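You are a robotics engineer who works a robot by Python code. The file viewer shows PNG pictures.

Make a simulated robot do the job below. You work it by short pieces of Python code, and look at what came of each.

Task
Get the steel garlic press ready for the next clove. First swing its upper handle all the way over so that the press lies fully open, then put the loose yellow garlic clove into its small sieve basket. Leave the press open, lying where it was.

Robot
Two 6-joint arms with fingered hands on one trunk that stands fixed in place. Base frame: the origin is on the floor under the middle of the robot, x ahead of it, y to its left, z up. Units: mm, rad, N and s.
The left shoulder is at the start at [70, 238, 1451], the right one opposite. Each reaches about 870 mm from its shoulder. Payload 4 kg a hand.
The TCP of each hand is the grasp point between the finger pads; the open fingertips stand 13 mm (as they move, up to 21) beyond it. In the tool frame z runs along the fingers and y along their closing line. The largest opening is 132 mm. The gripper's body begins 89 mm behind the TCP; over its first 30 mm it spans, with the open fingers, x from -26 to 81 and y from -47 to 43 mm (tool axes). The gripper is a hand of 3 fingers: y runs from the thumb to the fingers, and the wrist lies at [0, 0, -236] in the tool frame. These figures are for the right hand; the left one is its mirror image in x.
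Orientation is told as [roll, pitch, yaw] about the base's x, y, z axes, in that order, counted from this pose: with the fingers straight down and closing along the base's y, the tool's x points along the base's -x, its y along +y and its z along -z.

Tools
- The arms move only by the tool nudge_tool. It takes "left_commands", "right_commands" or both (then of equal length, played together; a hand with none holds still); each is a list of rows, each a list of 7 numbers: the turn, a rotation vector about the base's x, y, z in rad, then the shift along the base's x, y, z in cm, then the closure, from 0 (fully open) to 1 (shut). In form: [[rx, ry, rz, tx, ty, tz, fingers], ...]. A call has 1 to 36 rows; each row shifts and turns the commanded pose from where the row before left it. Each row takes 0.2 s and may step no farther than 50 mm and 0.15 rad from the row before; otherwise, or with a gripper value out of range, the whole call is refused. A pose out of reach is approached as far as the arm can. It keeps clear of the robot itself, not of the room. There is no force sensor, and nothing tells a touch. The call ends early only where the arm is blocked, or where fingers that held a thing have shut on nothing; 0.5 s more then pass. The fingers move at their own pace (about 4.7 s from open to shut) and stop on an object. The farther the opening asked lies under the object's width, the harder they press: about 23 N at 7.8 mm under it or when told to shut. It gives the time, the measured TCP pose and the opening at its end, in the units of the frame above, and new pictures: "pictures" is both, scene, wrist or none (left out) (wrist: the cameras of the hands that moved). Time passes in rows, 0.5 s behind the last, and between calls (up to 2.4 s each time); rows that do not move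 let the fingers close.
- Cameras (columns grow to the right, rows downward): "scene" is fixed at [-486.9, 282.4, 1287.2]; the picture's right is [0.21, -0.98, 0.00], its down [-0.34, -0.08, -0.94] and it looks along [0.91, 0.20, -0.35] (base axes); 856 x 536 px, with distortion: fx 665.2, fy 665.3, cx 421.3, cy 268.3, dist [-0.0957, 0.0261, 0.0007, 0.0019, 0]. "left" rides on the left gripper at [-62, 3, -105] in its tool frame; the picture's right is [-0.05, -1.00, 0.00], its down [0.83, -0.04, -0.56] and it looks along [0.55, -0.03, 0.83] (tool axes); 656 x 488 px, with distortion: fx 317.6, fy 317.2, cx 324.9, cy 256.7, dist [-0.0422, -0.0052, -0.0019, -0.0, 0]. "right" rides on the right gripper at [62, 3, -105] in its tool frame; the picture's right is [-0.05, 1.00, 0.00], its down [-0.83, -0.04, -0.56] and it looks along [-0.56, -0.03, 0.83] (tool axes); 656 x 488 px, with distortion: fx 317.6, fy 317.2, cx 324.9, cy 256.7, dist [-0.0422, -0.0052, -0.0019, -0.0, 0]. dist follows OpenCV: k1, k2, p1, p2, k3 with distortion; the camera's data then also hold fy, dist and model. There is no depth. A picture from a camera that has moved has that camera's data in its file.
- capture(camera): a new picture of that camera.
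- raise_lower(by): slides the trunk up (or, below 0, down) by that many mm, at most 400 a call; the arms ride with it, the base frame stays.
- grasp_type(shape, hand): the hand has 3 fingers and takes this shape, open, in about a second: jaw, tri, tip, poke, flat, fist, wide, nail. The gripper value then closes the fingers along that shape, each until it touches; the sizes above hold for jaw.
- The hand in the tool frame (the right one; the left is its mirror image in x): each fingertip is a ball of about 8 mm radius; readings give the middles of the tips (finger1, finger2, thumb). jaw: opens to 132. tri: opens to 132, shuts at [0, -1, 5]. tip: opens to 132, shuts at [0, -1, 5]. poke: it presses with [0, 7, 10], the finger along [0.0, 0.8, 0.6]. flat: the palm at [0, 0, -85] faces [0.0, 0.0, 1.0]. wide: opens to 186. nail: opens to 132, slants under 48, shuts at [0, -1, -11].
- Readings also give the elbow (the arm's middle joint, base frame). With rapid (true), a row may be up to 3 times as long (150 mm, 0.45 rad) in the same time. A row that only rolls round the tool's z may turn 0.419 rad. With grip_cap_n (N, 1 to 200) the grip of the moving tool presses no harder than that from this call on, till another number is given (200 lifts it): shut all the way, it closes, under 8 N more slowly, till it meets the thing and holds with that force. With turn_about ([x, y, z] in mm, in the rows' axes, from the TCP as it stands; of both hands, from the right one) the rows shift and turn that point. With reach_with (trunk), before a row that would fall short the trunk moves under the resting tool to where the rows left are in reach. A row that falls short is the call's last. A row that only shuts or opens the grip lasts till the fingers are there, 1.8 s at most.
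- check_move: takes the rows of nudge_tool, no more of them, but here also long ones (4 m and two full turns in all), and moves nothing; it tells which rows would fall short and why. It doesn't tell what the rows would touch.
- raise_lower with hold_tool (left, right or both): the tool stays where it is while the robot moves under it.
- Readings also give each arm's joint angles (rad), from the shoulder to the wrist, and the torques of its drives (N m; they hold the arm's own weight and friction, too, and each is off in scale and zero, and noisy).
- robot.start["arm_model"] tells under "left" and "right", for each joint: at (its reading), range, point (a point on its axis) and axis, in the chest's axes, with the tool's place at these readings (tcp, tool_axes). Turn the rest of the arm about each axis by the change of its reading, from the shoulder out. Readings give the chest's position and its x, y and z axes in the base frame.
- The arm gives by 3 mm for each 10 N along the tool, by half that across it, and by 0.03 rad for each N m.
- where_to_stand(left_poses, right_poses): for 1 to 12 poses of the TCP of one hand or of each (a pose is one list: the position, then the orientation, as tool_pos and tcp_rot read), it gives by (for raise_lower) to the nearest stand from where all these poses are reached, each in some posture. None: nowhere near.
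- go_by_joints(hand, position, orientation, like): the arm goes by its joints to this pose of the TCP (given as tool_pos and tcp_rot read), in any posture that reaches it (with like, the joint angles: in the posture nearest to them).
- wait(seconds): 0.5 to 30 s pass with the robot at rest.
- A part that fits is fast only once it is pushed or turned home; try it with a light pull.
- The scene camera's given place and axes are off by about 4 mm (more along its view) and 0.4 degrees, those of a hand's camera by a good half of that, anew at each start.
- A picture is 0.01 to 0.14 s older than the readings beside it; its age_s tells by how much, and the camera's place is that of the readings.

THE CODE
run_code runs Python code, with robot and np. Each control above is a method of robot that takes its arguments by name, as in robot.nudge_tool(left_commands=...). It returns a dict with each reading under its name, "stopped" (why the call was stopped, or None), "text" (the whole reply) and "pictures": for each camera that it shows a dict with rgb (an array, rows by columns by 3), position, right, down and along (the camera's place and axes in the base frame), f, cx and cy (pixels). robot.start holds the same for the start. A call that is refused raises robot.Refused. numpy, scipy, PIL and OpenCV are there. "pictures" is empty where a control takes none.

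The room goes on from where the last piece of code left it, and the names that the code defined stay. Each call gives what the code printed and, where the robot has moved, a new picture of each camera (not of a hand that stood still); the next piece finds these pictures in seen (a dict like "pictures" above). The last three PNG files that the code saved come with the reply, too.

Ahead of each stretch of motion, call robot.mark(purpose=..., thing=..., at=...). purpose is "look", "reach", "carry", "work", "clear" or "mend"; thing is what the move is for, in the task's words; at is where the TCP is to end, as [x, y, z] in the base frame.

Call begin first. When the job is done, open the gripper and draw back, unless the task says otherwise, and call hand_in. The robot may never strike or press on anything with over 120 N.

Request:
begin()

```text
The code runs in /workdir/runs/start0.
time_s: 0.0
left_tool_pos: [341.1, 464.3, 1017.0]
left_tcp_rot: [-0.003, 0.002, 0.0]
left_grip_width: 131.9
left_shape: jaw
left_fingertips: [[-12.0, 73.7, 4.6], [12.8, 74.2, 5.4], [0.6, -75.2, 3.3]]
left_joint angles: [-0.613, 1.546, 0.0, 1.969, 1.285, -1.021, 2.042]
left_joint torques: [5.47, 10.45, 0.47, 1.41, 0.02, -0.06, 0.05]
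left_elbow: [92.7, 555.1, 1428.0]
right_tool_pos: [544.3, -236.4, 1030.8]
right_tcp_rot: [-0.002, 0.003, -0.001]
right_grip_width: 131.7
right_shape: jaw
right_fingertips: [[11.7, 74.2, 4.9], [-12.0, 74.6, 4.6], [0.5, -74.5, 3.2]]
right_joint angles: [0.457, 0.0, 0.0, 1.503, 0.0, -1.958, -1.571]
right_joint torques: [12.0, -0.35, -0.09, 4.84, 0.13, 0.08, 0.04]
right_elbow: [239.1, -238.3, 1176.5]
trunk travel left (down, up): [-896.0, 44.0]
chest position: [3.1, 1.7, 1449.7]
chest axes: [[1.0, 0.0, -0.0021], [0.0, 1.0, -0.0011], [0.0021, 0.0011, 1.0]]
at 0 s; pictures: scene, right, left
```

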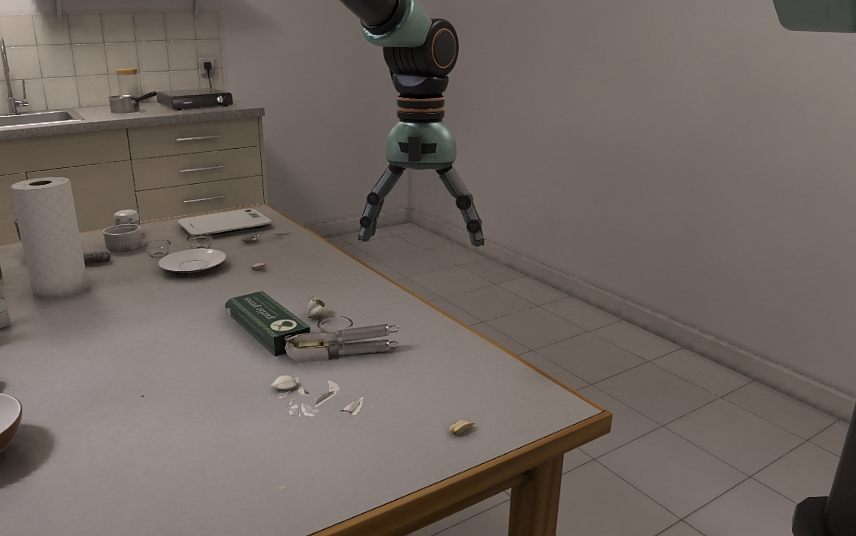

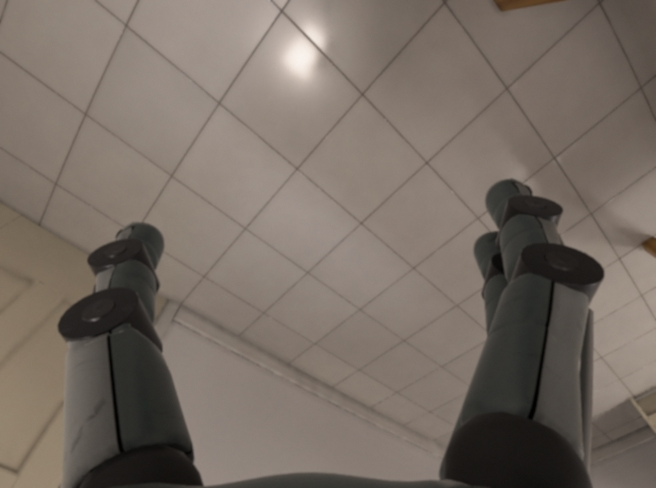

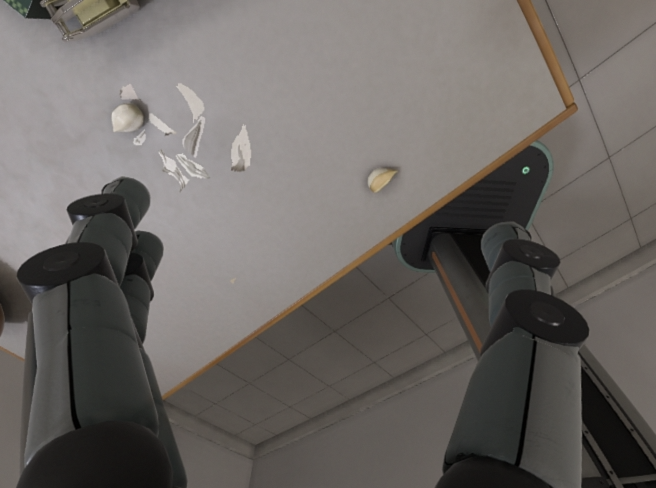

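```python
import cv2, json, os
from PIL import Image
s=robot.start
print(s.keys())
print(s['text'])
print(json.dumps(s['arm_model'],default=lambda x:np.array(x).tolist()))
for k,p in s['pictures'].items():
    print(k,{a:(b if a!='rgb' else b.shape) for a,b in p.items()})
def crop(p,box,sc,name):
    im=Image.fromarray(np.array(p['rgb']).astype(np.uint8)).crop(box)
    im=im.resize((int(im.width*sc),int(im.height*sc)),Image.BICUBIC); im.save(name)
P0=s['pictures']
crop(P0['scene'],(210,270,430,430),5,'a.png')
crop(P0['left'],(0,0,280,200),4,'b.png')
print(os.listdir('.'))
```

```text
dict_keys(['stopped', 'text', 'time_s', 'left_tool_pos', 'left_tcp_rot', 'left_grip_width', 'left_shape', 'left_fingertips', 'left_joint angles', 'left_joint torques', 'left_elbow', 'right_tool_pos', 'right_tcp_rot', 'right_grip_width', 'right_shape', 'right_fingertips', 'right_joint angles', 'right_joint torques', 'right_elbow', 'trunk travel left (down, up)', 'chest position', 'chest axes', 'pictures', 'arm_model'])
time_s: 0.0
left_tool_pos: [341.1, 464.3, 1017.0]
left_tcp_rot: [-0.003, 0.002, 0.0]
left_grip_width: 131.9
left_shape: jaw
left_fingertips: [[-12.0, 73.7, 4.6], [12.8, 74.2, 5.4], [0.6, -75.2, 3.3]]
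left_joint angles: [-0.613, 1.546, 0.0, 1.969, 1.285, -1.021, 2.042]
left_joint torques: [5.47, 10.45, 0.47, 1.41, 0.02, -0.06, 0.05]
left_elbow: [92.7, 555.1, 1428.0]
right_tool_pos: [544.3, -236.4, 1030.8]
right_tcp_rot: [-0.002, 0.003, -0.001]
right_grip_width: 131.7
right_shape: jaw
right_fingertips: [[11.7, 74.2, 4.9], [-12.0, 74.6, 4.6], [0.5, -74.5, 3.2]]
right_joint angles: [0.457, 0.0, 0.0, 1.503, 0.0, -1.958, -1.571]
right_joint torques: [12.0, -0.35, -0.09, 4.84, 0.13, 0.08, 0.04]
right_elbow: [239.1, -238.3, 1176.5]
trunk travel left (down, up): [-896.0, 44.0]
chest position: [3.1, 1.7, 1449.7]
chest axes: [[1.0, 0.0, -0.0021], [0.0, 1.0, -0.0011], [0.0021, 0.0011, 1.0]]
{"left": {"at": [-0.61331, 1.54636, 0.0, 1.96943, 1.28404, -1.02014, 2.04204], "range": [[-1.15192, 2.96706], [-0.40143, 2.56563], [0.0, 0.0], [0.03491, 2.51327], [-2.86234, 2.86234], [-2.00713, 2.00713], [-3.00197, 3.00197]], "point": [[66.9, 166.2, 0.8], [66.9, 236.0, 0.8], [65.5, 332.2, -1.0], [86.9, 556.5, -22.4], [172.8, 545.0, -82.2], [335.8, 461.9, -194.1], [336.0, 461.9, -249.1]], "axis": [[0.0, -1.0, -0.0011], [0.819, 0.0006, -0.5738], [0.0, 0.0, 0.0], [-0.5737, -0.0236, -0.8187], [-0.7602, 0.3874, 0.5215], [-0.4547, -0.8907, -0.0012], [-0.0023, -0.0001, 1.0]], "slides": [false, false, false, false, false, false, false], "tcp": [336.4, 461.9, -430.4], "tool_axes": [[-1.0, 0.0007, -0.0023], [0.0007, 1.0, 0.0001], [0.0023, 0.0001, -1.0]]}, "right": {"at": [0.45815, 0.0, 0.0, 1.50203, -0.00017, -1.95896, -1.57149], "range": [[-1.15192, 2.96706], [-0.40143, 2.56563], [0.0, 0.0], [0.03491, 2.51327], [-2.86234, 2.86234], [-2.00713, 2.00713], [-3.00197, 3.00197]], "point": [[66.9, -169.5, 0.4], [66.9, -239.3, 0.3], [109.6, -239.2, -85.8], [236.1, -239.0, -273.6], [340.8, -239.0, -262.7], [539.1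, -239.1, -180.9], [539.3, -239.0, -235.9]], "axis": [[0.0, -1.0, -0.0011], [-0.8959, 0.0005, -0.4442], [0.0, 0.0, 0.0], [0.0, -1.0, -0.0011], [0.9244, -0.0004, 0.3815], [-0.0001, -1.0, -0.0009], [0.0032, 0.0009, -1.0]], "slides": [false, false, false, false, false, false, false], "tcp": [539.9, -238.9, -417.2], "tool_axes": [[-1.0, -0.0006, -0.0032], [-0.0006, 1.0, 0.0009], [0.0032, 0.0009, -1.0]]}}
scene {'position': array([-486.9,  282.4, 1287.2]), 'right': array([ 0.2148, -0.9767,  0.    ]), 'down': array([-0.3428, -0.0754, -0.9364]), 'along': array([ 0.9145,  0.2011, -0.351 ]), 'f': 665.2, 'cx': 421.3, 'cy': 268.3, 'fy': 665.3, 'dist': array([-0.0957,  0.0261,  0.0007,  0.0019,  0.    ]), 'model': 'radial', 'age_s': 0.09, 'rgb': (536, 856, 3)}
right {'position': array([ 484. , -233.1, 1136.4]), 'right': array([ 0.0513,  0.9987, -0.0018]), 'down': array([ 0.8308, -0.0416,  0.5551]), 'along': array([ 0.5543, -0.0299, -0.8318]), 'f': 317.6, 'cx': 324.9, 'cy': 256.7, 'fy': 317.2, 'dist': array([-0.0422, -0.0052, -0.0019, -0.    ,  0.    ]), 'model': 'radial', 'age_s': 0.09, 'rgb': (488, 656, 3)}
left {'position': array([ 402.3,  468.7, 1122.3]), 'right': array([ 0.0522, -0.9986,  0.0018]), 'down': array([-0.8293, -0.0423,  0.5573]), 'along': array([-0.5565, -0.0306, -0.8303]), 'f': 317.6, 'cx': 324.9, 'cy': 256.7, 'fy': 317.2, 'dist': array([-0.0422, -0.0052, -0.0019, -0.    ,  0.    ]), 'model': 'radial', 'age_s': 0.099, 'rgb': (488, 656, 3)}
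['now.json', '.link', '.new', 'a.png', '.mark', '.shown', 'printed.txt', 'pics', 'b.png']
at 0 s; pictures: a.png, b.png
```

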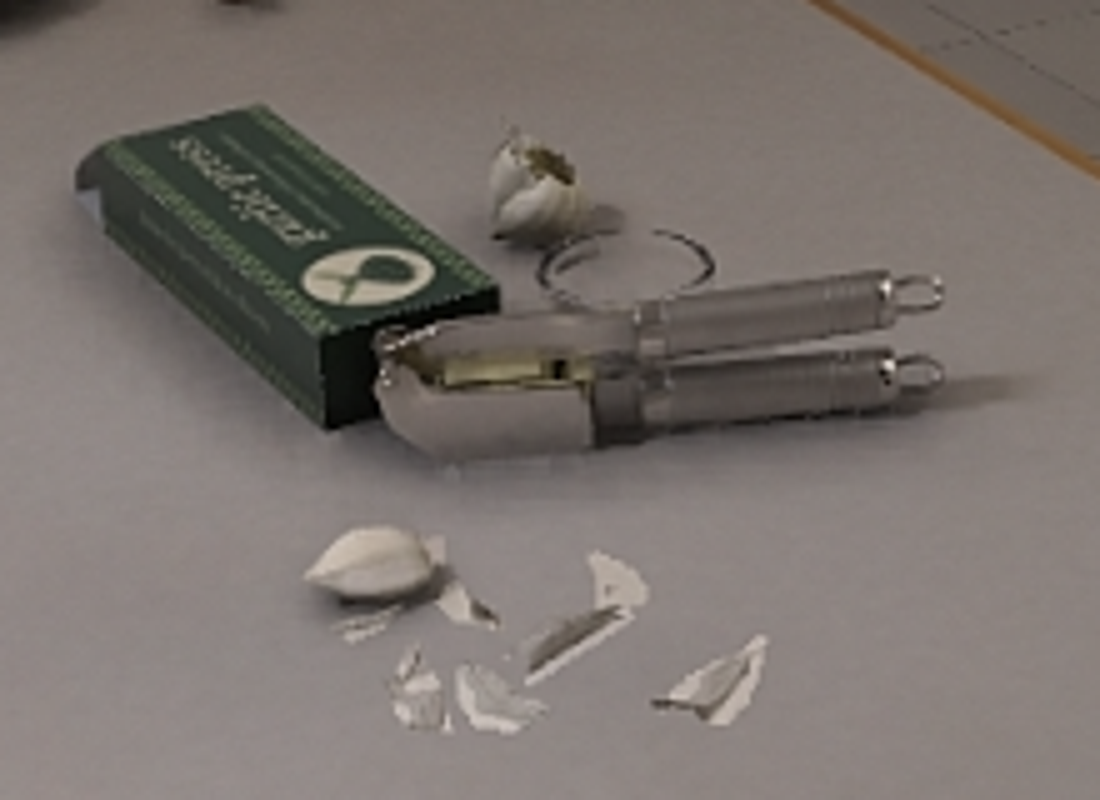

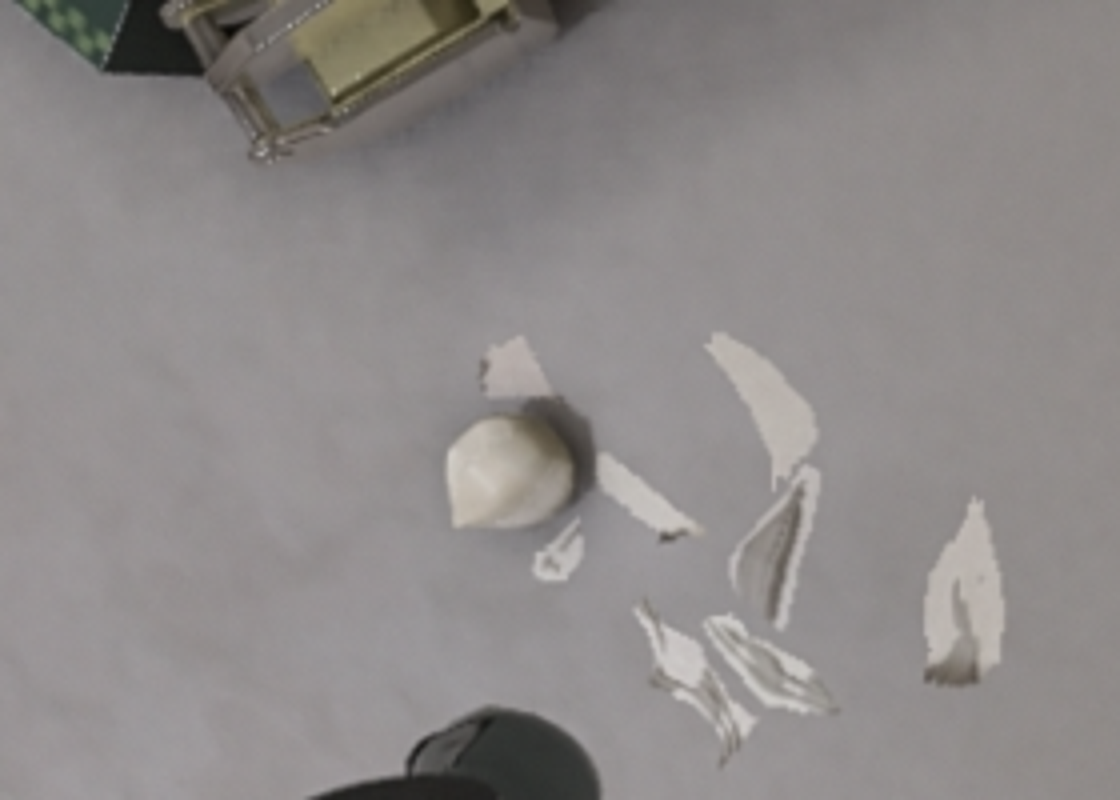

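```python
from scipy.spatial.transform import Rotation as Rot
np.set_printoptions(precision=3,suppress=True,linewidth=150)
def Kd(p): return np.array([[p['f'],0,p['cx']],[0,p.get('fy',p['f']),p['cy']],[0,0,1]]),np.array(p['dist'],float)
def ray(p,uv):
    K,d=Kd(p)
    x=cv2.undistortPointsIter(np.array([[uv]],float),K,d,None,None,(3,100,1e-9))[0,0]
    v=x[0]*np.array(p['right'])+x[1]*np.array(p['down'])+np.array(p['along'])
    return np.array(p['position'],float),v/np.linalg.norm(v)
def proj(p,X):
    K,d=Kd(p)
    X=np.atleast_2d(X)-p['position']
    c=np.stack([X@p['right'],X@p['down'],X@p['along']],1)
    return cv2.projectPoints(c.astype(float),np.zeros(3),np.zeros(3),K,d)[0][:,0]
def onz(p,uv,z):
    o,v=ray(p,uv); return o+v*(z-o[2])/v[2]
def tri(obs):
    A=np.zeros((3,3));b=np.zeros(3)
    for p,uv in obs:
        o,v=ray(p,uv);M=np.eye(3)-np.outer(v,v);A+=M;b+=M@o
    X=np.linalg.solve(A,b)
    return X,[np.round(proj(p,X)[0]-uv,1) for p,uv in obs]
S=P0['scene'];L=P0['left']
print('clove',tri([(S,(461,427)),(L,(381,179))]))
print('corner',tri([(S,(611,412)),(L,(577,107))]))
print('white',tri([(S,(285,383)),(L,(127.5,118))]))
print('skin tip',tri([(S,(210+762/5,270+638/5)),(L,(976/4,497/4))]))
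print('skin tip2',tri([(S,(210+590/5,270+552/5)),(L,(712/4,337/4))]))
print('hinge near',tri([(S,(210+385/5,270+378/5)),(L,(263/4,152/4))]))
print('box corner',tri([(S,(210+328/5,270+337/5)),(L,(105/4,70/4))]))
crop(S,(430,400,500,455),12,'a.png')
crop(L,(350,150,420,205),12,'b.png')
crop(S,(270,310,410,375),8,'c.png')
```

```text
clove (array([276.268, 395.595, 767.352]), [array([-0.5,  0.1]), array([ 0.6, -0.1])])
corner (array([367.609, 191.822, 759.843]), [array([-0.8,  0.5]), array([ 1.5, -0.1])])
white (array([330.616, 674.516, 768.744]), [array([0.6, 0.4]), array([-1.1,  0.2])])
skin tip (array([327.669, 551.12 , 762.388]), [array([0., 0.]), array([-0.,  0.])])
skin tip2 (array([363.829, 616.95 , 762.137]), [array([0.8, 0.3]), array([-1.3,  0.2])])
hinge near (array([403.409, 700.236, 793.28 ]), [array([0.5, 0.4]), array([-1.3,  0.1])])
box corner (array([420.107, 728.261, 797.526]), [array([-0.,  0.]), array([ 0.1, -0. ])])
at 0 s; pictures: a.png, b.png, c.png
```

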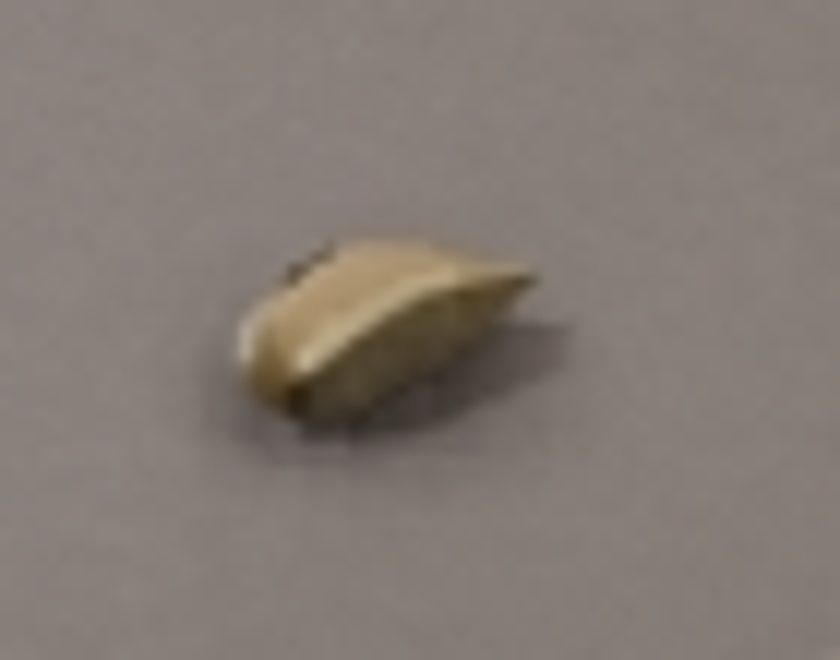

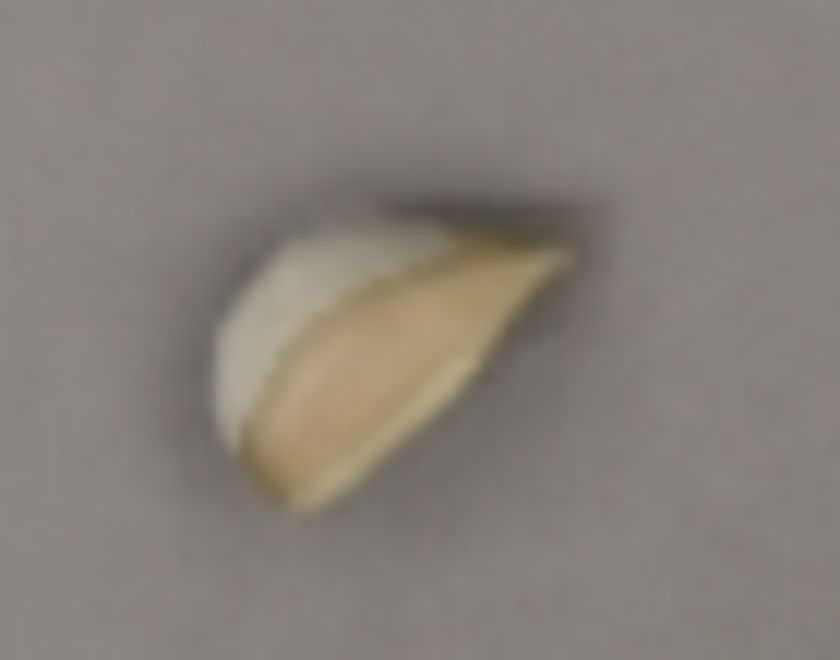

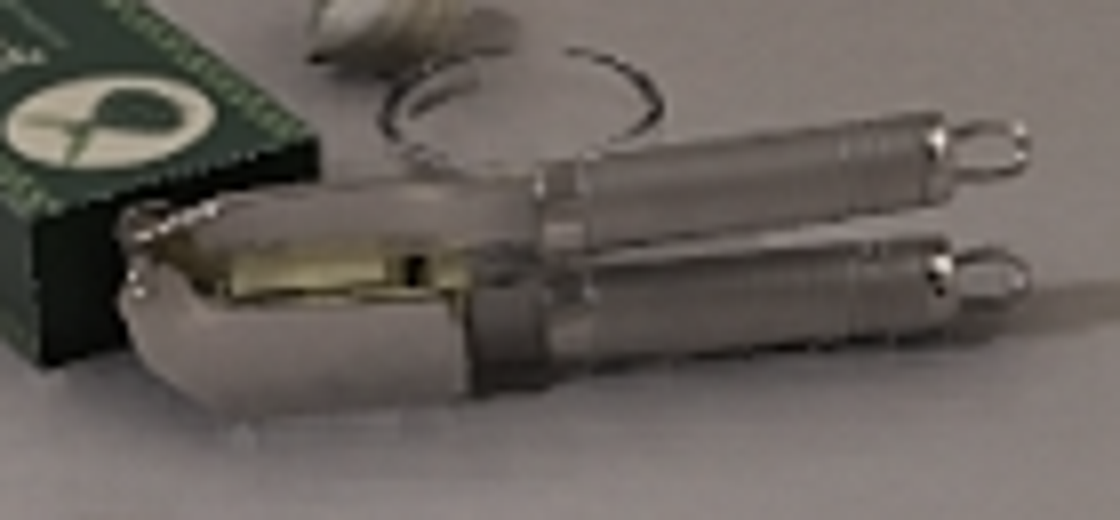

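```python
ZT=761
def c8(x,y): return (270+x/8-0.5,310+y/8-0.5)
def c5(x,y): return (210+x/5-0.5,270+y/5-0.5)
print('bottom edge',onz(S,c8(235,415),ZT),onz(S,c8(468,398),ZT))
print('left cam near wall top',onz(L,(330/4,125/4),785),onz(L,(520/4,20/4),785))
print('hinge ends', onz(L,(263/4,152/4),793),onz(L,(172/4,12/4),793))
for z in (770,775,780): print('lower loop end',z,onz(S,c8(1030,275),z),onz(S,c8(950,280),z),onz(S,c8(560,330),z))
for z in (795,800,805,810): print('upper loop end',z,onz(S,c8(1030,145),z),onz(S,c8(950,155),z),onz(S,c8(560,205),z))
print('box top',[onz(S,c5(*q),797) for q in [(328,337),(497,285),(260,105),(105,145)]])
print('box bottom',onz(S,c5(328,428),ZT))
print('bulb',onz(S,c5(540,200),780),'glass',onz(S,c5(625,270),790),onz(S,c5(625,270),ZT))
def topmap(p,z,xr=(200,750),yr=(300,950),sc=1.6):
    xs=np.arange(xr[1],xr[0],-1/sc);ys=np.arange(yr[1],yr[0],-1/sc)
    X,Y=np.meshgrid(xs,ys,indexing='ij')
    P=np.stack([X.ravel(),Y.ravel(),np.full(X.size,z)],1)
    uv=proj(p,P).reshape(X.shape+(2,)).astype(np.float32)
    c=(P-p['position']); a=c@p['along']; r=np.hypot(c@p['right'],c@p['down'])/np.maximum(a,1e-3)
    uv[(r>1.6).reshape(X.shape)]=-10
    im=cv2.remap(np.ascontiguousarray(p['rgb']).astype(np.uint8),uv[...,0],uv[...,1],cv2.INTER_CUBIC)
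    for x in range(int(np.ceil(xr[0]/50)*50),xr[1]+1,50):
        for y in range(int(np.ceil(yr[0]/50)*50),yr[1]+1,50):
            q=(int((yr[1]-y)*sc),int((xr[1]-x)*sc)); cv2.circle(im,q,2,(255,0,0),-1)
            if x%100==0 and y%100==0: cv2.putText(im,f'{x},{y}',q,0,0.4,(255,255,0))
    return im
Image.fromarray(topmap(S,ZT,(100,800),(300,1050),1.4)).save('a.png')
Image.fromarray(topmap(L,ZT,(100,800),(300,1050),1.4)).save('b.png')
```

```text
bottom edge [414.083 687.226 761.   ] [431.83  642.747 761.   ]
left cam near wall top [408.721 686.909 785.   ] [428.524 637.849 785.   ]
hinge ends [403.478 699.174 793.   ] [430.66  712.063 793.   ]
lower loop end 770 [494.422 538.387 770.   ] [488.47  554.403 770.   ] [448.548 627.948 770.   ]
lower loop end 775 [484.935 535.912 775.   ] [479.04  551.774 775.   ] [439.504 624.607 775.   ]
lower loop end 780 [475.448 533.437 780.   ] [469.611 549.144 780.   ] [430.461 621.267 780.   ]
upper loop end 795 [505.792 540.934 795.   ] [497.364 556.312 795.   ] [456.48  629.462 795.   ]
upper loop end 800 [495.707 538.308 800.   ] [487.366 553.529 800.   ] [446.897 625.936 800.   ]
upper loop end 805 [485.623 535.682 805.   ] [477.367 550.746 805.   ] [437.314 622.411 805.   ]
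upper loop end 810 [475.539 533.056 810.   ] [467.369 547.964 810.   ] [427.73  618.885 810.   ]
box top [array([422.565, 730.256, 797.   ]), array([472.575, 690.024, 797.   ]), array([604.018, 839.814, 797.   ]), array([554.402, 880.495, 797.   ])]
box bottom [425.584 734.772 761.   ]
bulb [578.648 715.484 780.   ] glass [507.62  656.456 790.   ] [565.627 678.273 761.   ]
at 0 s; pictures: a.png, b.png
```

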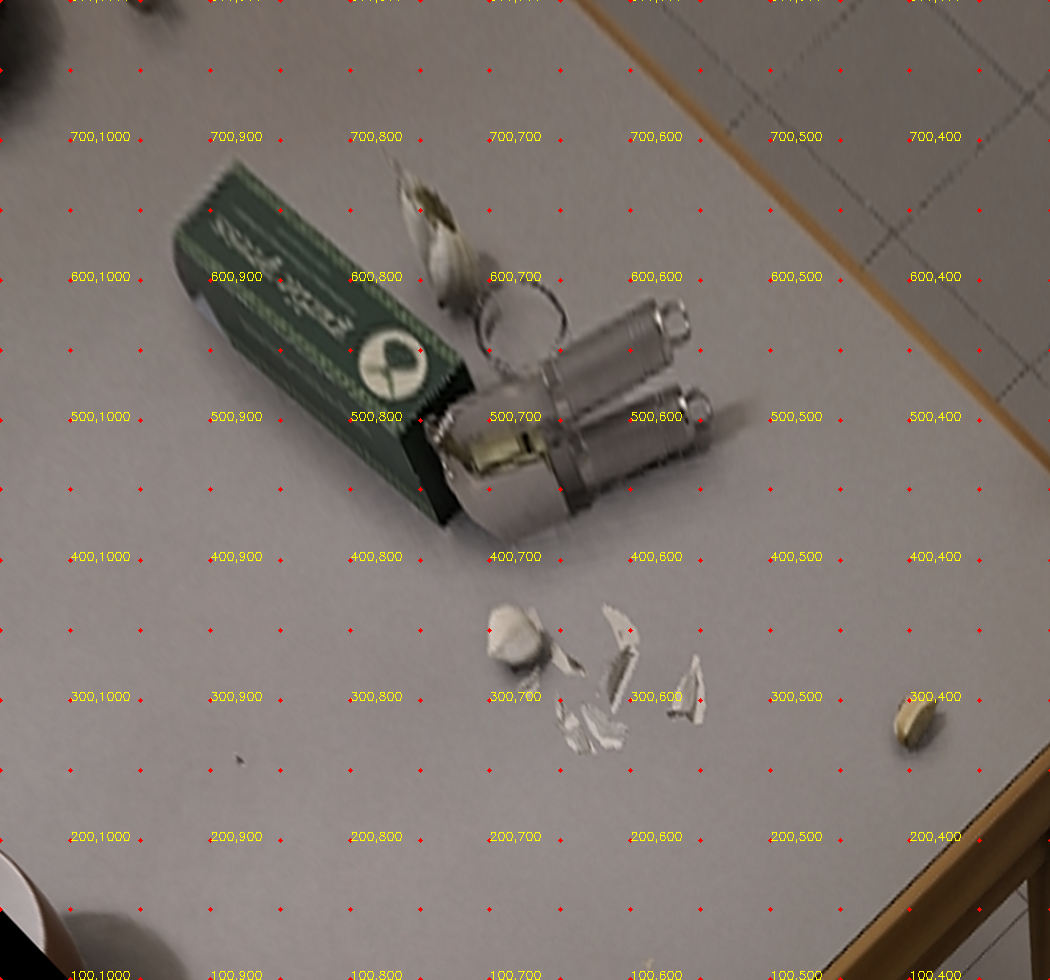

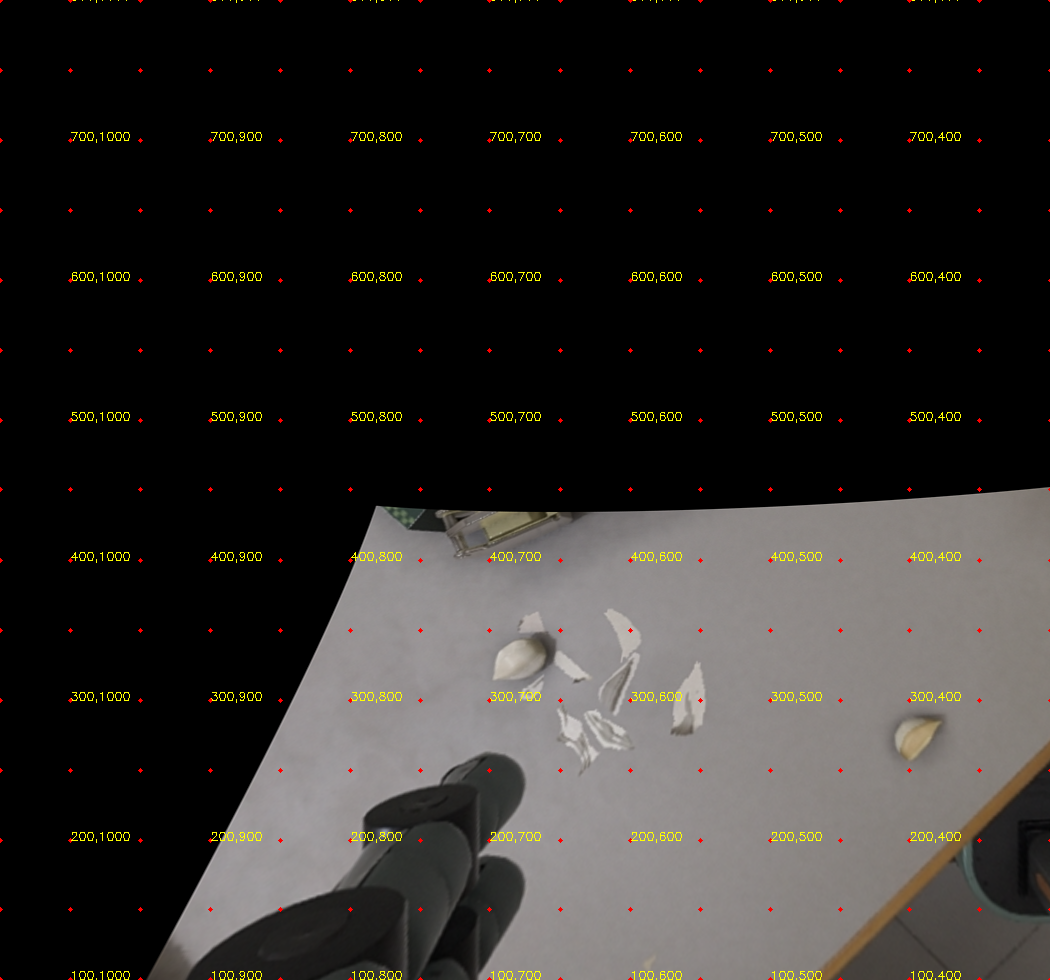

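```python
from scipy.optimize import least_squares
AM=s['arm_model']['left']
q_at=np.array(AM['at']);PT=np.array(AM['point']);AX=np.array(AM['axis']);RG=np.array(AM['range'])
CH0=np.array(s['chest position']);CA=np.array(s['chest axes']).T
R0=np.diag([-1.,1,-1])
def rpy2R(r): return Rot.from_euler('xyz',r).as_matrix()@R0
def R2rpy(R): return Rot.from_matrix(R@R0.T).as_euler('xyz')
def fk(q,dz=0):
    R=np.eye(3);t=np.zeros(3);pts=[]
    for i in range(7):
        pts.append(R@PT[i]+t)
        if i==2: continue
        Ri=Rot.from_rotvec(AX[i]/np.linalg.norm(AX[i])*(q[i]-q_at[i])).as_matrix()
        t=R@(PT[i]-Ri@PT[i])+t;R=R@Ri
    c=CH0+[0,0,dz]
    return CA@(R@np.array(AM['tcp'])+t)+c, CA@R@np.array(AM['tool_axes']).T, np.array(pts)@CA.T+c
idx=[0,1,3,4,5,6]
def ik(p,R,dz,q0):
    def f(x):
        q=np.zeros(7);q[idx]=x;P,Rr,_=fk(q,dz)
        return np.r_[P-p,300*Rot.from_matrix(Rr@R.T).as_rotvec()]
    r=least_squares(f,np.clip(q0[idx],RG[idx,0]+1e-3,RG[idx,1]-1e-3),bounds=(RG[idx,0],RG[idx,1]))
    q=np.zeros(7);q[idx]=r.x
    return q,np.linalg.norm(r.fun)
print(fk(np.array(s['left_joint angles']))[0])
H=np.array([417,706,793.]);u=np.array([0.381,-0.925,0]);u/=np.linalg.norm(u);Z=np.array([0,0,1.]);a=np.cross(Z,u)
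def Rb(beta):
    b=np.radians(beta);z=-(np.cos(b)*u+np.sin(b)*Z);y=a;return np.stack([np.cross(y,z),y,z],1)
def arc(th,r): t=np.radians(th);return H+r*(np.cos(t)*u+np.sin(t)*Z)
for dz in (-250,-300,-350,-400):
    print('dz',dz)
    q=q_at.copy()
    q,e=ik(np.array(s['left_tool_pos']),R0,dz,q);print(' start hold',q,round(e,1))
    q,e=ik(arc(3,130)+[0,0,100],Rb(85),dz,q);print(' hover',q,round(e,1))
    for th,be in [(3,60),(45,60),(90,75),(120,90),(150,85),(170,80),(190,75)]:
        q,e=ik(arc(th,130),Rb(be),dz,q);print(' ',th,be,q,round(e,1),fk(q,dz)[2][3].round())
poses=[list(arc(th,130))+list(R2rpy(Rb(be))) for th,be in [(3,60),(45,60),(90,75),(120,85),(150,80),(170,75),(190,72)]]
print(robot.where_to_stand(left_poses=[[float(x) for x in p] for p in poses])['text'])
```

```text
[ 338.444  463.163 1018.076]
dz -250
 start hold [ 0.178  1.571  0.     2.031  1.659 -1.815  2.039] 42.2
 hover [ 0.451  0.952  0.     1.399  0.803 -1.937  0.21 ] 0.0
  3 60 [ 0.406  0.594  0.     1.323  0.021 -1.866  0.118] 0.0 [202. 417. 968.]
  45 60 [ 0.443  0.769  0.     1.431  0.172 -2.007  0.071] 0.4 [ 196.  461. 1005.]
  90 75 [ 0.432  1.119  0.     1.219  0.736 -1.838 -0.007] 0.0 [ 156.  526. 1086.]
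  120 90 [ 0.743  1.112  0.     0.654  0.732 -1.724 -0.414] 0.0 [ 188.  525. 1116.]
  150 85 [ 1.057  1.041  0.     0.188  0.368 -1.43  -0.618] 4.2 [ 226.  514. 1147.]
  170 80 [ 0.942  1.011  0.     0.188  0.381 -1.298 -0.581] 9.0 [ 225.  509. 1124.]
  190 75 [ 0.845  0.955  0.     0.188  0.356 -1.175 -0.508] 10.7 [ 228.  499. 1100.]
dz -300
 start hold [ 0.346  1.571  0.     2.014  1.731 -1.945  2.041] 32.5
 hover [ 0.503  1.012  0.     1.445  0.869 -2.007  0.235] 7.2
  3 60 [ 0.442  0.641  0.     1.413  0.053 -1.987  0.091] 0.0 [207. 429. 931.]
  45 60 [ 0.452  0.861  0.     1.481  0.276 -2.007  0.073] 27.4 [188. 481. 975.]
  90 75 [ 0.543  1.138  0.     1.232  0.707 -1.95  -0.044] 0.0 [ 165.  529. 1050.]
  120 90 [ 0.847  1.134  0.     0.689  0.671 -1.833 -0.419] 0.0 [ 191.  528. 1083.]
  150 85 [ 1.081  1.071  0.     0.307  0.354 -1.573 -0.605] 0.0 [ 220.  519. 1104.]
  170 80 [ 1.075  1.037  0.     0.188  0.279 -1.394 -0.603] 1.1 [ 228.  514. 1099.]
  190 75 [ 1.043  0.982  0.     0.099  0.215 -1.231 -0.553] 0.0 [ 239.  504. 1086.]
dz -350
 start hold [ 0.469  1.621  0.     1.989  1.821 -2.007  2.029] 16.8
 hover [ 0.496  1.132  0.     1.521  1.023 -2.007  0.299] 24.9
  3 60 [ 0.484  0.693  0.     1.44   0.092 -2.007  0.061] 24.5 [211. 442. 896.]
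  45 60 [ 0.353  1.093  0.     1.644  0.592 -2.007  0.215] 48.6 [149. 522. 972.]
  90 75 [ 0.595  1.194  0.     1.273  0.748 -2.007 -0.049] 11.6 [ 161.  536. 1019.]
  120 90 [ 1.026  1.123  0.     0.672  0.524 -1.935 -0.465] 0.0 [ 204.  527. 1054.]
  150 85 [ 1.135  1.094  0.     0.401  0.318 -1.698 -0.601] 0.0 [ 216.  523. 1065.]
  170 80 [ 0.973  1.087  0.     0.428  0.376 -1.584 -0.561] 0.0 [ 210.  521. 1041.]
  190 75 [ 0.736  1.069  0.     0.553  0.473 -1.505 -0.45 ] 0.0 [ 196.  519. 1006.]
dz -400
 start hold [ 0.483  1.804  0.     1.946  1.967 -1.937  1.962] 0.0
 hover [ 0.505  1.249  0.     1.577  1.163 -2.007  0.352] 41.6
  3 60 [ 0.502  0.774  0.     1.485  0.181 -2.007  0.053] 52.5 [207. 462. 864.]
  45 60 [ 0.314  1.296  0.     1.738  0.837 -2.007  0.324] 61.6 [125. 546. 977.]
  90 75 [ 0.556  1.325  0.     1.356  0.914 -2.007  0.012] 31.4 [ 137.  549. 1000.]
  120 90 [ 1.273  1.082  0.     0.596  0.289 -2.007 -0.547] 0.0 [ 223.  521. 1035.]
  150 85 [ 1.348  1.081  0.     0.354  0.13  -1.762 -0.646] 0.0 [ 224.  521. 1046.]
  170 80 [ 1.072  1.104  0.     0.479  0.304 -1.691 -0.581] 0.0 [ 211.  524. 1007.]
  190 75 [ 0.766  1.115  0.     0.647  0.477 -1.625 -0.449] 0.0 [189. 526. 969.]
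by: None
at 0 s; pictures: scene
```

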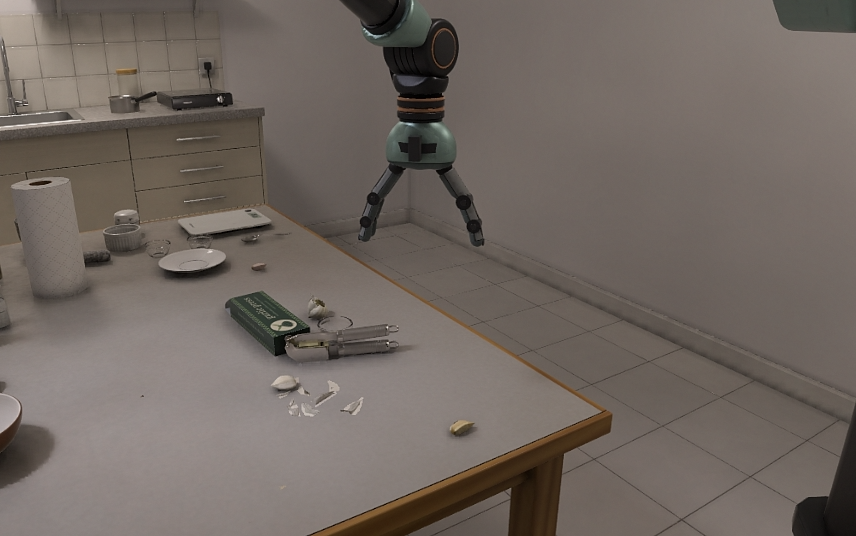

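```python
for r in (115,130):
  for dz in (-200,-240,-280,-320):
    out=[]
    for th in (3,30,60,90,120,150,170,190):
        ok=[]
        for be in range(35,115,5):
            q,e=ik(arc(th,r),Rb(be),dz,np.array([0.5,1.0,0,1.2,0.6,-1.7,0]))
            if e<0.5 and q[5]>-1.94 and q[3]>0.45: ok.append(be)
        out.append((th,(min(ok),max(ok)) if ok else None))
    print(r,dz,out)
for dz in (-200,-240,-280,-320):
    for p,yaw in [((276,396,768),-0.7),((276,396,850),-0.7),((432,668,850),-1.18),((432,668,790),-1.18)]:
        print(dz,p,*ik(np.array(p),rpy2R([0,0,yaw]),dz,np.array([0.2,1.0,0,1.5,0.8,-1.7,0.5])))
```

```text
115 -200 [(3, (35, 110)), (30, (35, 110)), (60, (35, 110)), (90, (35, 105)), (120, (35, 90)), (150, (35, 75)), (170, (35, 65)), (190, None)]
115 -240 [(3, (35, 110)), (30, (35, 110)), (60, (35, 110)), (90, (35, 105)), (120, (35, 95)), (150, (35, 80)), (170, (35, 70)), (190, (35, 65))]
115 -280 [(3, (35, 110)), (30, (75, 110)), (60, (80, 110)), (90, (60, 110)), (120, (35, 95)), (150, (35, 85)), (170, (35, 75)), (190, (35, 70))]
115 -320 [(3, (75, 110)), (30, (85, 110)), (60, (90, 110)), (90, (85, 90)), (120, (35, 95)), (150, (35, 85)), (170, (35, 80)), (190, (35, 75))]
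130 -200 [(3, (35, 110)), (30, (35, 110)), (60, (35, 110)), (90, (35, 105)), (120, (35, 90)), (150, (35, 75)), (170, (35, 60)), (190, None)]
130 -240 [(3, (35, 110)), (30, (35, 110)), (60, (70, 110)), (90, (35, 110)), (120, (35, 90)), (150, (35, 75)), (170, (35, 70)), (190, (35, 60))]
130 -280 [(3, (35, 110)), (30, (80, 110)), (60, (85, 110)), (90, (70, 110)), (120, (35, 95)), (150, (35, 80)), (170, (35, 75)), (190, (35, 65))]
130 -320 [(3, (80, 110)), (30, (90, 110)), (60, (100, 110)), (90, None), (120, (35, 95)), (150, (35, 80)), (170, (35, 75)), (190, (35, 70))]
-200 (276, 396, 768) [-0.635  1.124  0.     2.141  0.87  -1.254  1.409] 2.3045302583371907e-13
-200 (276, 396, 850) [-0.652  1.571  0.     2.282  1.114 -1.144  1.693] 26.90948599847636
-200 (432, 668, 850) [ 0.36   0.993  0.     1.01   0.901 -1.597 -0.071] 4.799273755060659e-13
-200 (432, 668, 790) [ 0.404  0.891  0.     0.84   0.801 -1.477 -0.157] 3.683119259668721e-13
-240 (276, 396, 768) [-0.779  1.571  0.     2.224  1.032 -0.993  1.692] 7.8439673635577405
-240 (276, 396, 850) [-0.515  1.571  0.     2.331  1.207 -1.288  1.698] 41.2175035148182
-240 (432, 668, 850) [ 0.362  1.055  0.     1.084  0.957 -1.668 -0.03 ] 2.4675217677630037e-13
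-240 (432, 668, 790) [ 0.368  0.959  0.     0.962  0.869 -1.56  -0.096] 4.881530985446306e-13
-280 (276, 396, 768) [-0.658  1.571  0.     2.279  1.11  -1.137  1.693] 26.09460464173758
-280 (276, 396, 850) [-0.363  1.571  0.     2.371  1.315 -1.426  1.703] 51.68985353489982
-280 (432, 668, 850) [ 0.388  1.108  0.     1.135  0.998 -1.74  -0.002] 1.819407646807153e-13
-280 (432, 668, 790) [ 0.358  1.025  0.     1.05   0.931 -1.633 -0.049] 2.4078078562314623e-13
-320 (276, 396, 768) [-0.522  1.571  0.     2.329  1.202 -1.281  1.697] 40.59268436243212
-320 (276, 396, 850) [-0.198  1.571  0.     2.399  1.435 -1.557  1.707] 58.263051349634885
-320 (432, 668, 850) [ 0.444  1.145  0.     1.166  1.014 -1.821  0.011] 3.454972838257983e-13
-320 (432, 668, 790) [ 0.372  1.083  0.     1.113  0.98  -1.704 -0.015] 3.385568061677669e-13
at 0 s; pictures: none, as the robot has not moved
```

```python
ST={'p':np.array(s['left_tool_pos'],float),'R':rpy2R(s['left_tcp_rot']),'c':0.0}
def rows_from(poses):
    p,R=ST['p'],ST['R'];rows=[]
    for (p2,R2,c) in poses:
        rv=Rot.from_matrix(R2@R.T).as_rotvec()
        rows.append([float(x) for x in np.r_[rv,(np.array(p2)-p)/10,c]]);p,R=np.array(p2),R2
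    return rows
def line(p2,R2,c,n,p1=None,R1=None,ease=True):
    p1=ST['p'] if p1 is None else p1;R1=ST['R'] if R1 is None else R1
    rv=Rot.from_matrix(R2@R1.T).as_rotvec();out=[]
    for i in range(1,n+1):
        t=i/n
        if ease:t=0.5*t+0.5*(3*t*t-2*t**3)
        out.append((p1+(np.array(p2)-p1)*t,Rot.from_rotvec(rv*t).as_matrix()@R1,c))
    return out
LOG=[]
def show(r):
    print('stopped',r['stopped'])
    for k in ('time_s','left_tool_pos','left_tcp_rot','left_grip_width','left_fingertips','left_joint angles','left_joint torques','chest position'): print(' ',k,r.get(k))
    print('  cmd',ST['p'],R2rpy(ST['R']))
def go(poses,pictures='both',**kw):
    r=robot.nudge_tool(left_commands=rows_from(poses),pictures=pictures,**kw)
    ST['p'],ST['R'],ST['c']=np.array(poses[-1][0],float),poses[-1][1],poses[-1][2]
    LOG.append(r);show(r)
    if r['stopped']: print(r['text'])
    return r
def chk(poses): print(robot.check_move(left_commands=rows_from(poses))['text'])
hov=arc(3,135)+105*(np.cos(np.radians(80))*u+np.sin(np.radians(80))*Z);print(hov)
pl=line(hov,Rb(80),0.55,12)
print(np.array(rows_from(pl)))
chk(pl)
for dz in (0,-130,-260): print(dz,*ik(hov,Rb(80),dz,np.array([0.5,1.0,0,1.2,0.6,-1.7,0])))
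```

```text
[475.288 564.486 903.47 ]
[[ 0.005  0.008 -0.061  0.691  0.516 -0.585  0.55 ]
 [ 0.007  0.01  -0.081  0.924  0.69  -0.782  0.55 ]
 [ 0.009  0.012 -0.097  1.11   0.829 -0.94   0.55 ]
 [ 0.01   0.014 -0.11   1.25   0.933 -1.058  0.55 ]
 [ 0.01   0.015 -0.118  1.343  1.003 -1.137  0.55 ]
 [ 0.011  0.016 -0.122  1.39   1.038 -1.176  0.55 ]
 [ 0.011  0.016 -0.122  1.39   1.038 -1.176  0.55 ]
 [ 0.01   0.015 -0.118  1.343  1.003 -1.137  0.55 ]
 [ 0.01   0.014 -0.11   1.25   0.933 -1.058  0.55 ]
 [ 0.009  0.012 -0.097  1.11   0.829 -0.94   0.55 ]
 [ 0.007  0.01  -0.081  0.924  0.69  -0.782  0.55 ]
 [ 0.005  0.008 -0.061  0.691  0.516 -0.585  0.55 ]]
every row is in reach
left fingertips at the last pose, as now bent (base frame): [[545.0, 582.0, 899.0], [536.0, 604.0, 903.0], [403.0, 536.0, 901.0]]
0 [ 0.417  0.563  0.     0.896  0.341 -1.414  0.074] 7.917965435193679e-13
-130 [ 0.37   0.729  0.     1.3    0.506 -1.768  0.178] 3.7491500874707674e-13
-260 [ 0.468  0.889  0.     1.487  0.68  -2.007  0.244] 9.995887880607258
at 0 s; pictures: scene
```

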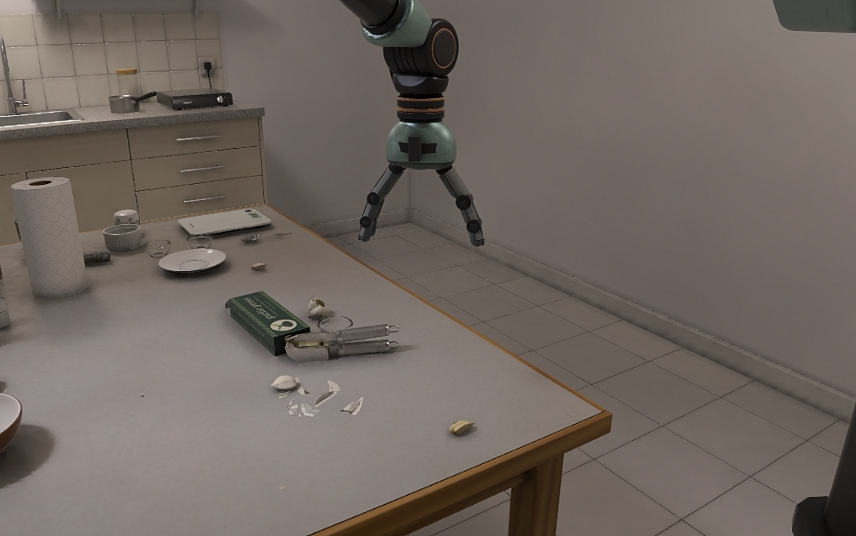

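```python
hov=arc(3,150);hov[2]=885
for dz in (0,-130,-255): print(dz,*ik(hov,Rb(90),dz,np.array([0.5,1.0,0,1.2,0.6,-1.7,0])))
pl=line(hov,Rb(90),0.5,11)
t=robot.check_move(left_commands=rows_from(pl))['text'];print(t)
if t.startswith('every row'):
    robot.mark(purpose='reach',thing='upper handle of the garlic press',at=[float(x) for x in arc(3,135)])
    r=robot.grasp_type(shape='tip',hand='left');show(r)
    r1=go(pl)
    crop(r1['pictures']['left'],(180,0,480,330),3,'a.png')
```

```text
0 [ 0.462  0.607  0.     0.718  0.557 -1.308 -0.07 ] 1.9299708001520043e-12
-130 [ 0.343  0.796  0.     1.204  0.741 -1.648  0.131] 3.2012653967681614e-13
-255 [ 0.436  0.946  0.     1.391  0.889 -1.898  0.237] 3.9920601230908914e-13
every row is in reach
left fingertips at the last pose, as now bent (base frame): [[545.0, 584.0, 882.0], [536.0, 606.0, 882.0], [402.0, 538.0, 883.0]]
stopped None
  time_s 0.9
  left_tool_pos [341.1, 464.6, 1017.1]
  left_tcp_rot [-0.004, 0.004, 0.0]
  left_grip_width 131.9
  left_fingertips [[-12.0, 73.7, 4.6], [12.8, 74.2, 5.4], [0.6, -75.2, 3.3]]
  left_joint angles [-0.613, 1.545, 0.0, 1.967, 1.286, -1.021, 2.039]
  left_joint torques [5.45, 10.07, 0.62, 1.39, 0.02, -0.02, 0.08]
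  chest position [3.1, 1.7, 1449.7]
  cmd [ 341.1  464.3 1017. ] [-0.003  0.002  0.   ]
stopped None
  time_s 3.7
  left_tool_pos [472.8, 567.6, 885.3]
  left_tcp_rot [0.004, -0.003, -1.181]
  left_grip_width 66.5
  left_fingertips [[-11.7, 41.7, 6.0], [12.0, 41.0, 6.2], [0.4, -42.9, 3.9]]
  left_joint angles [0.428, 0.62, 0.0, 0.766, 0.579, -1.318, -0.056]
  left_joint torques [10.5, 10.49, 0.49, 4.83, 0.01, 0.04, 0.09]
  chest position [3.4, 1.5, 1449.7]
  cmd [474.049 567.495 885.   ] [ 0.    0.   -1.18]
at 4 s; pictures: scene, left, a.png
```

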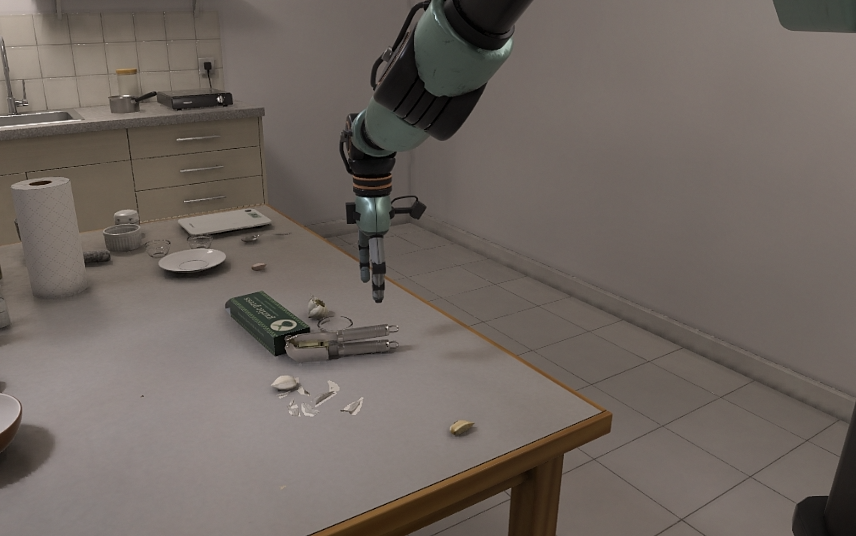

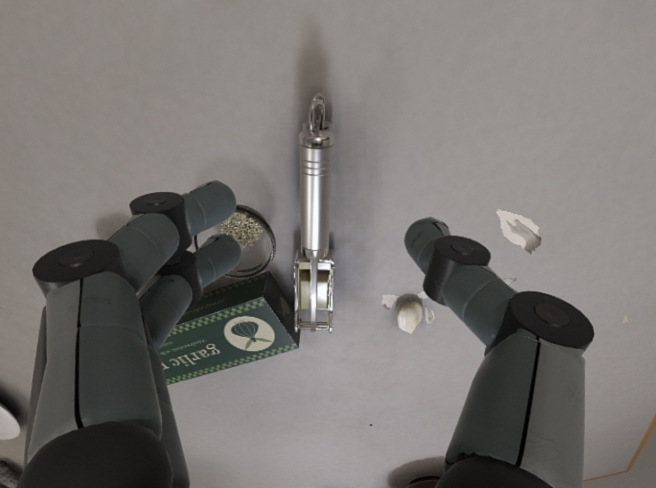

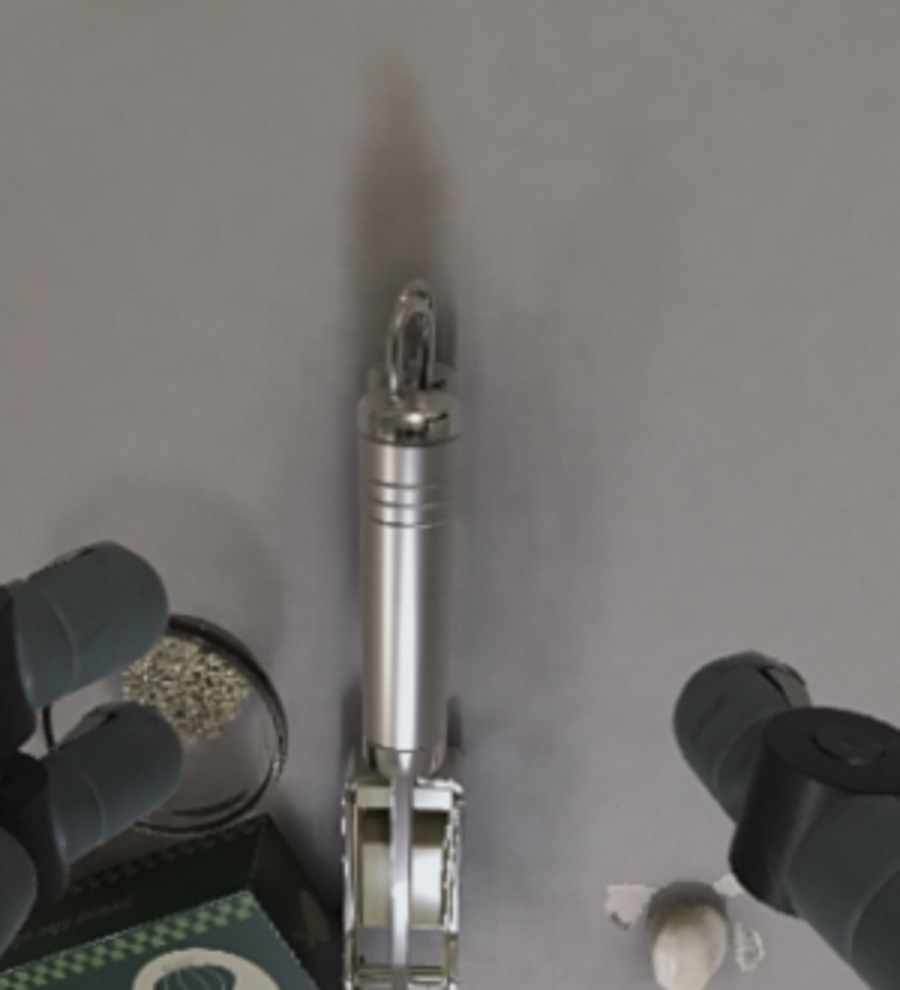

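```python
L1=r1['pictures']['left'];S1=r1['pictures']['scene']
crop(L1,(280,235,350,355),9,'a.png')
crop(L1,(280,80,350,200),9,'b.png')
crop(S1,(320,170,440,310),7,'c.png')
```

```text
at 4 s; pictures: a.png, b.png, c.png
```

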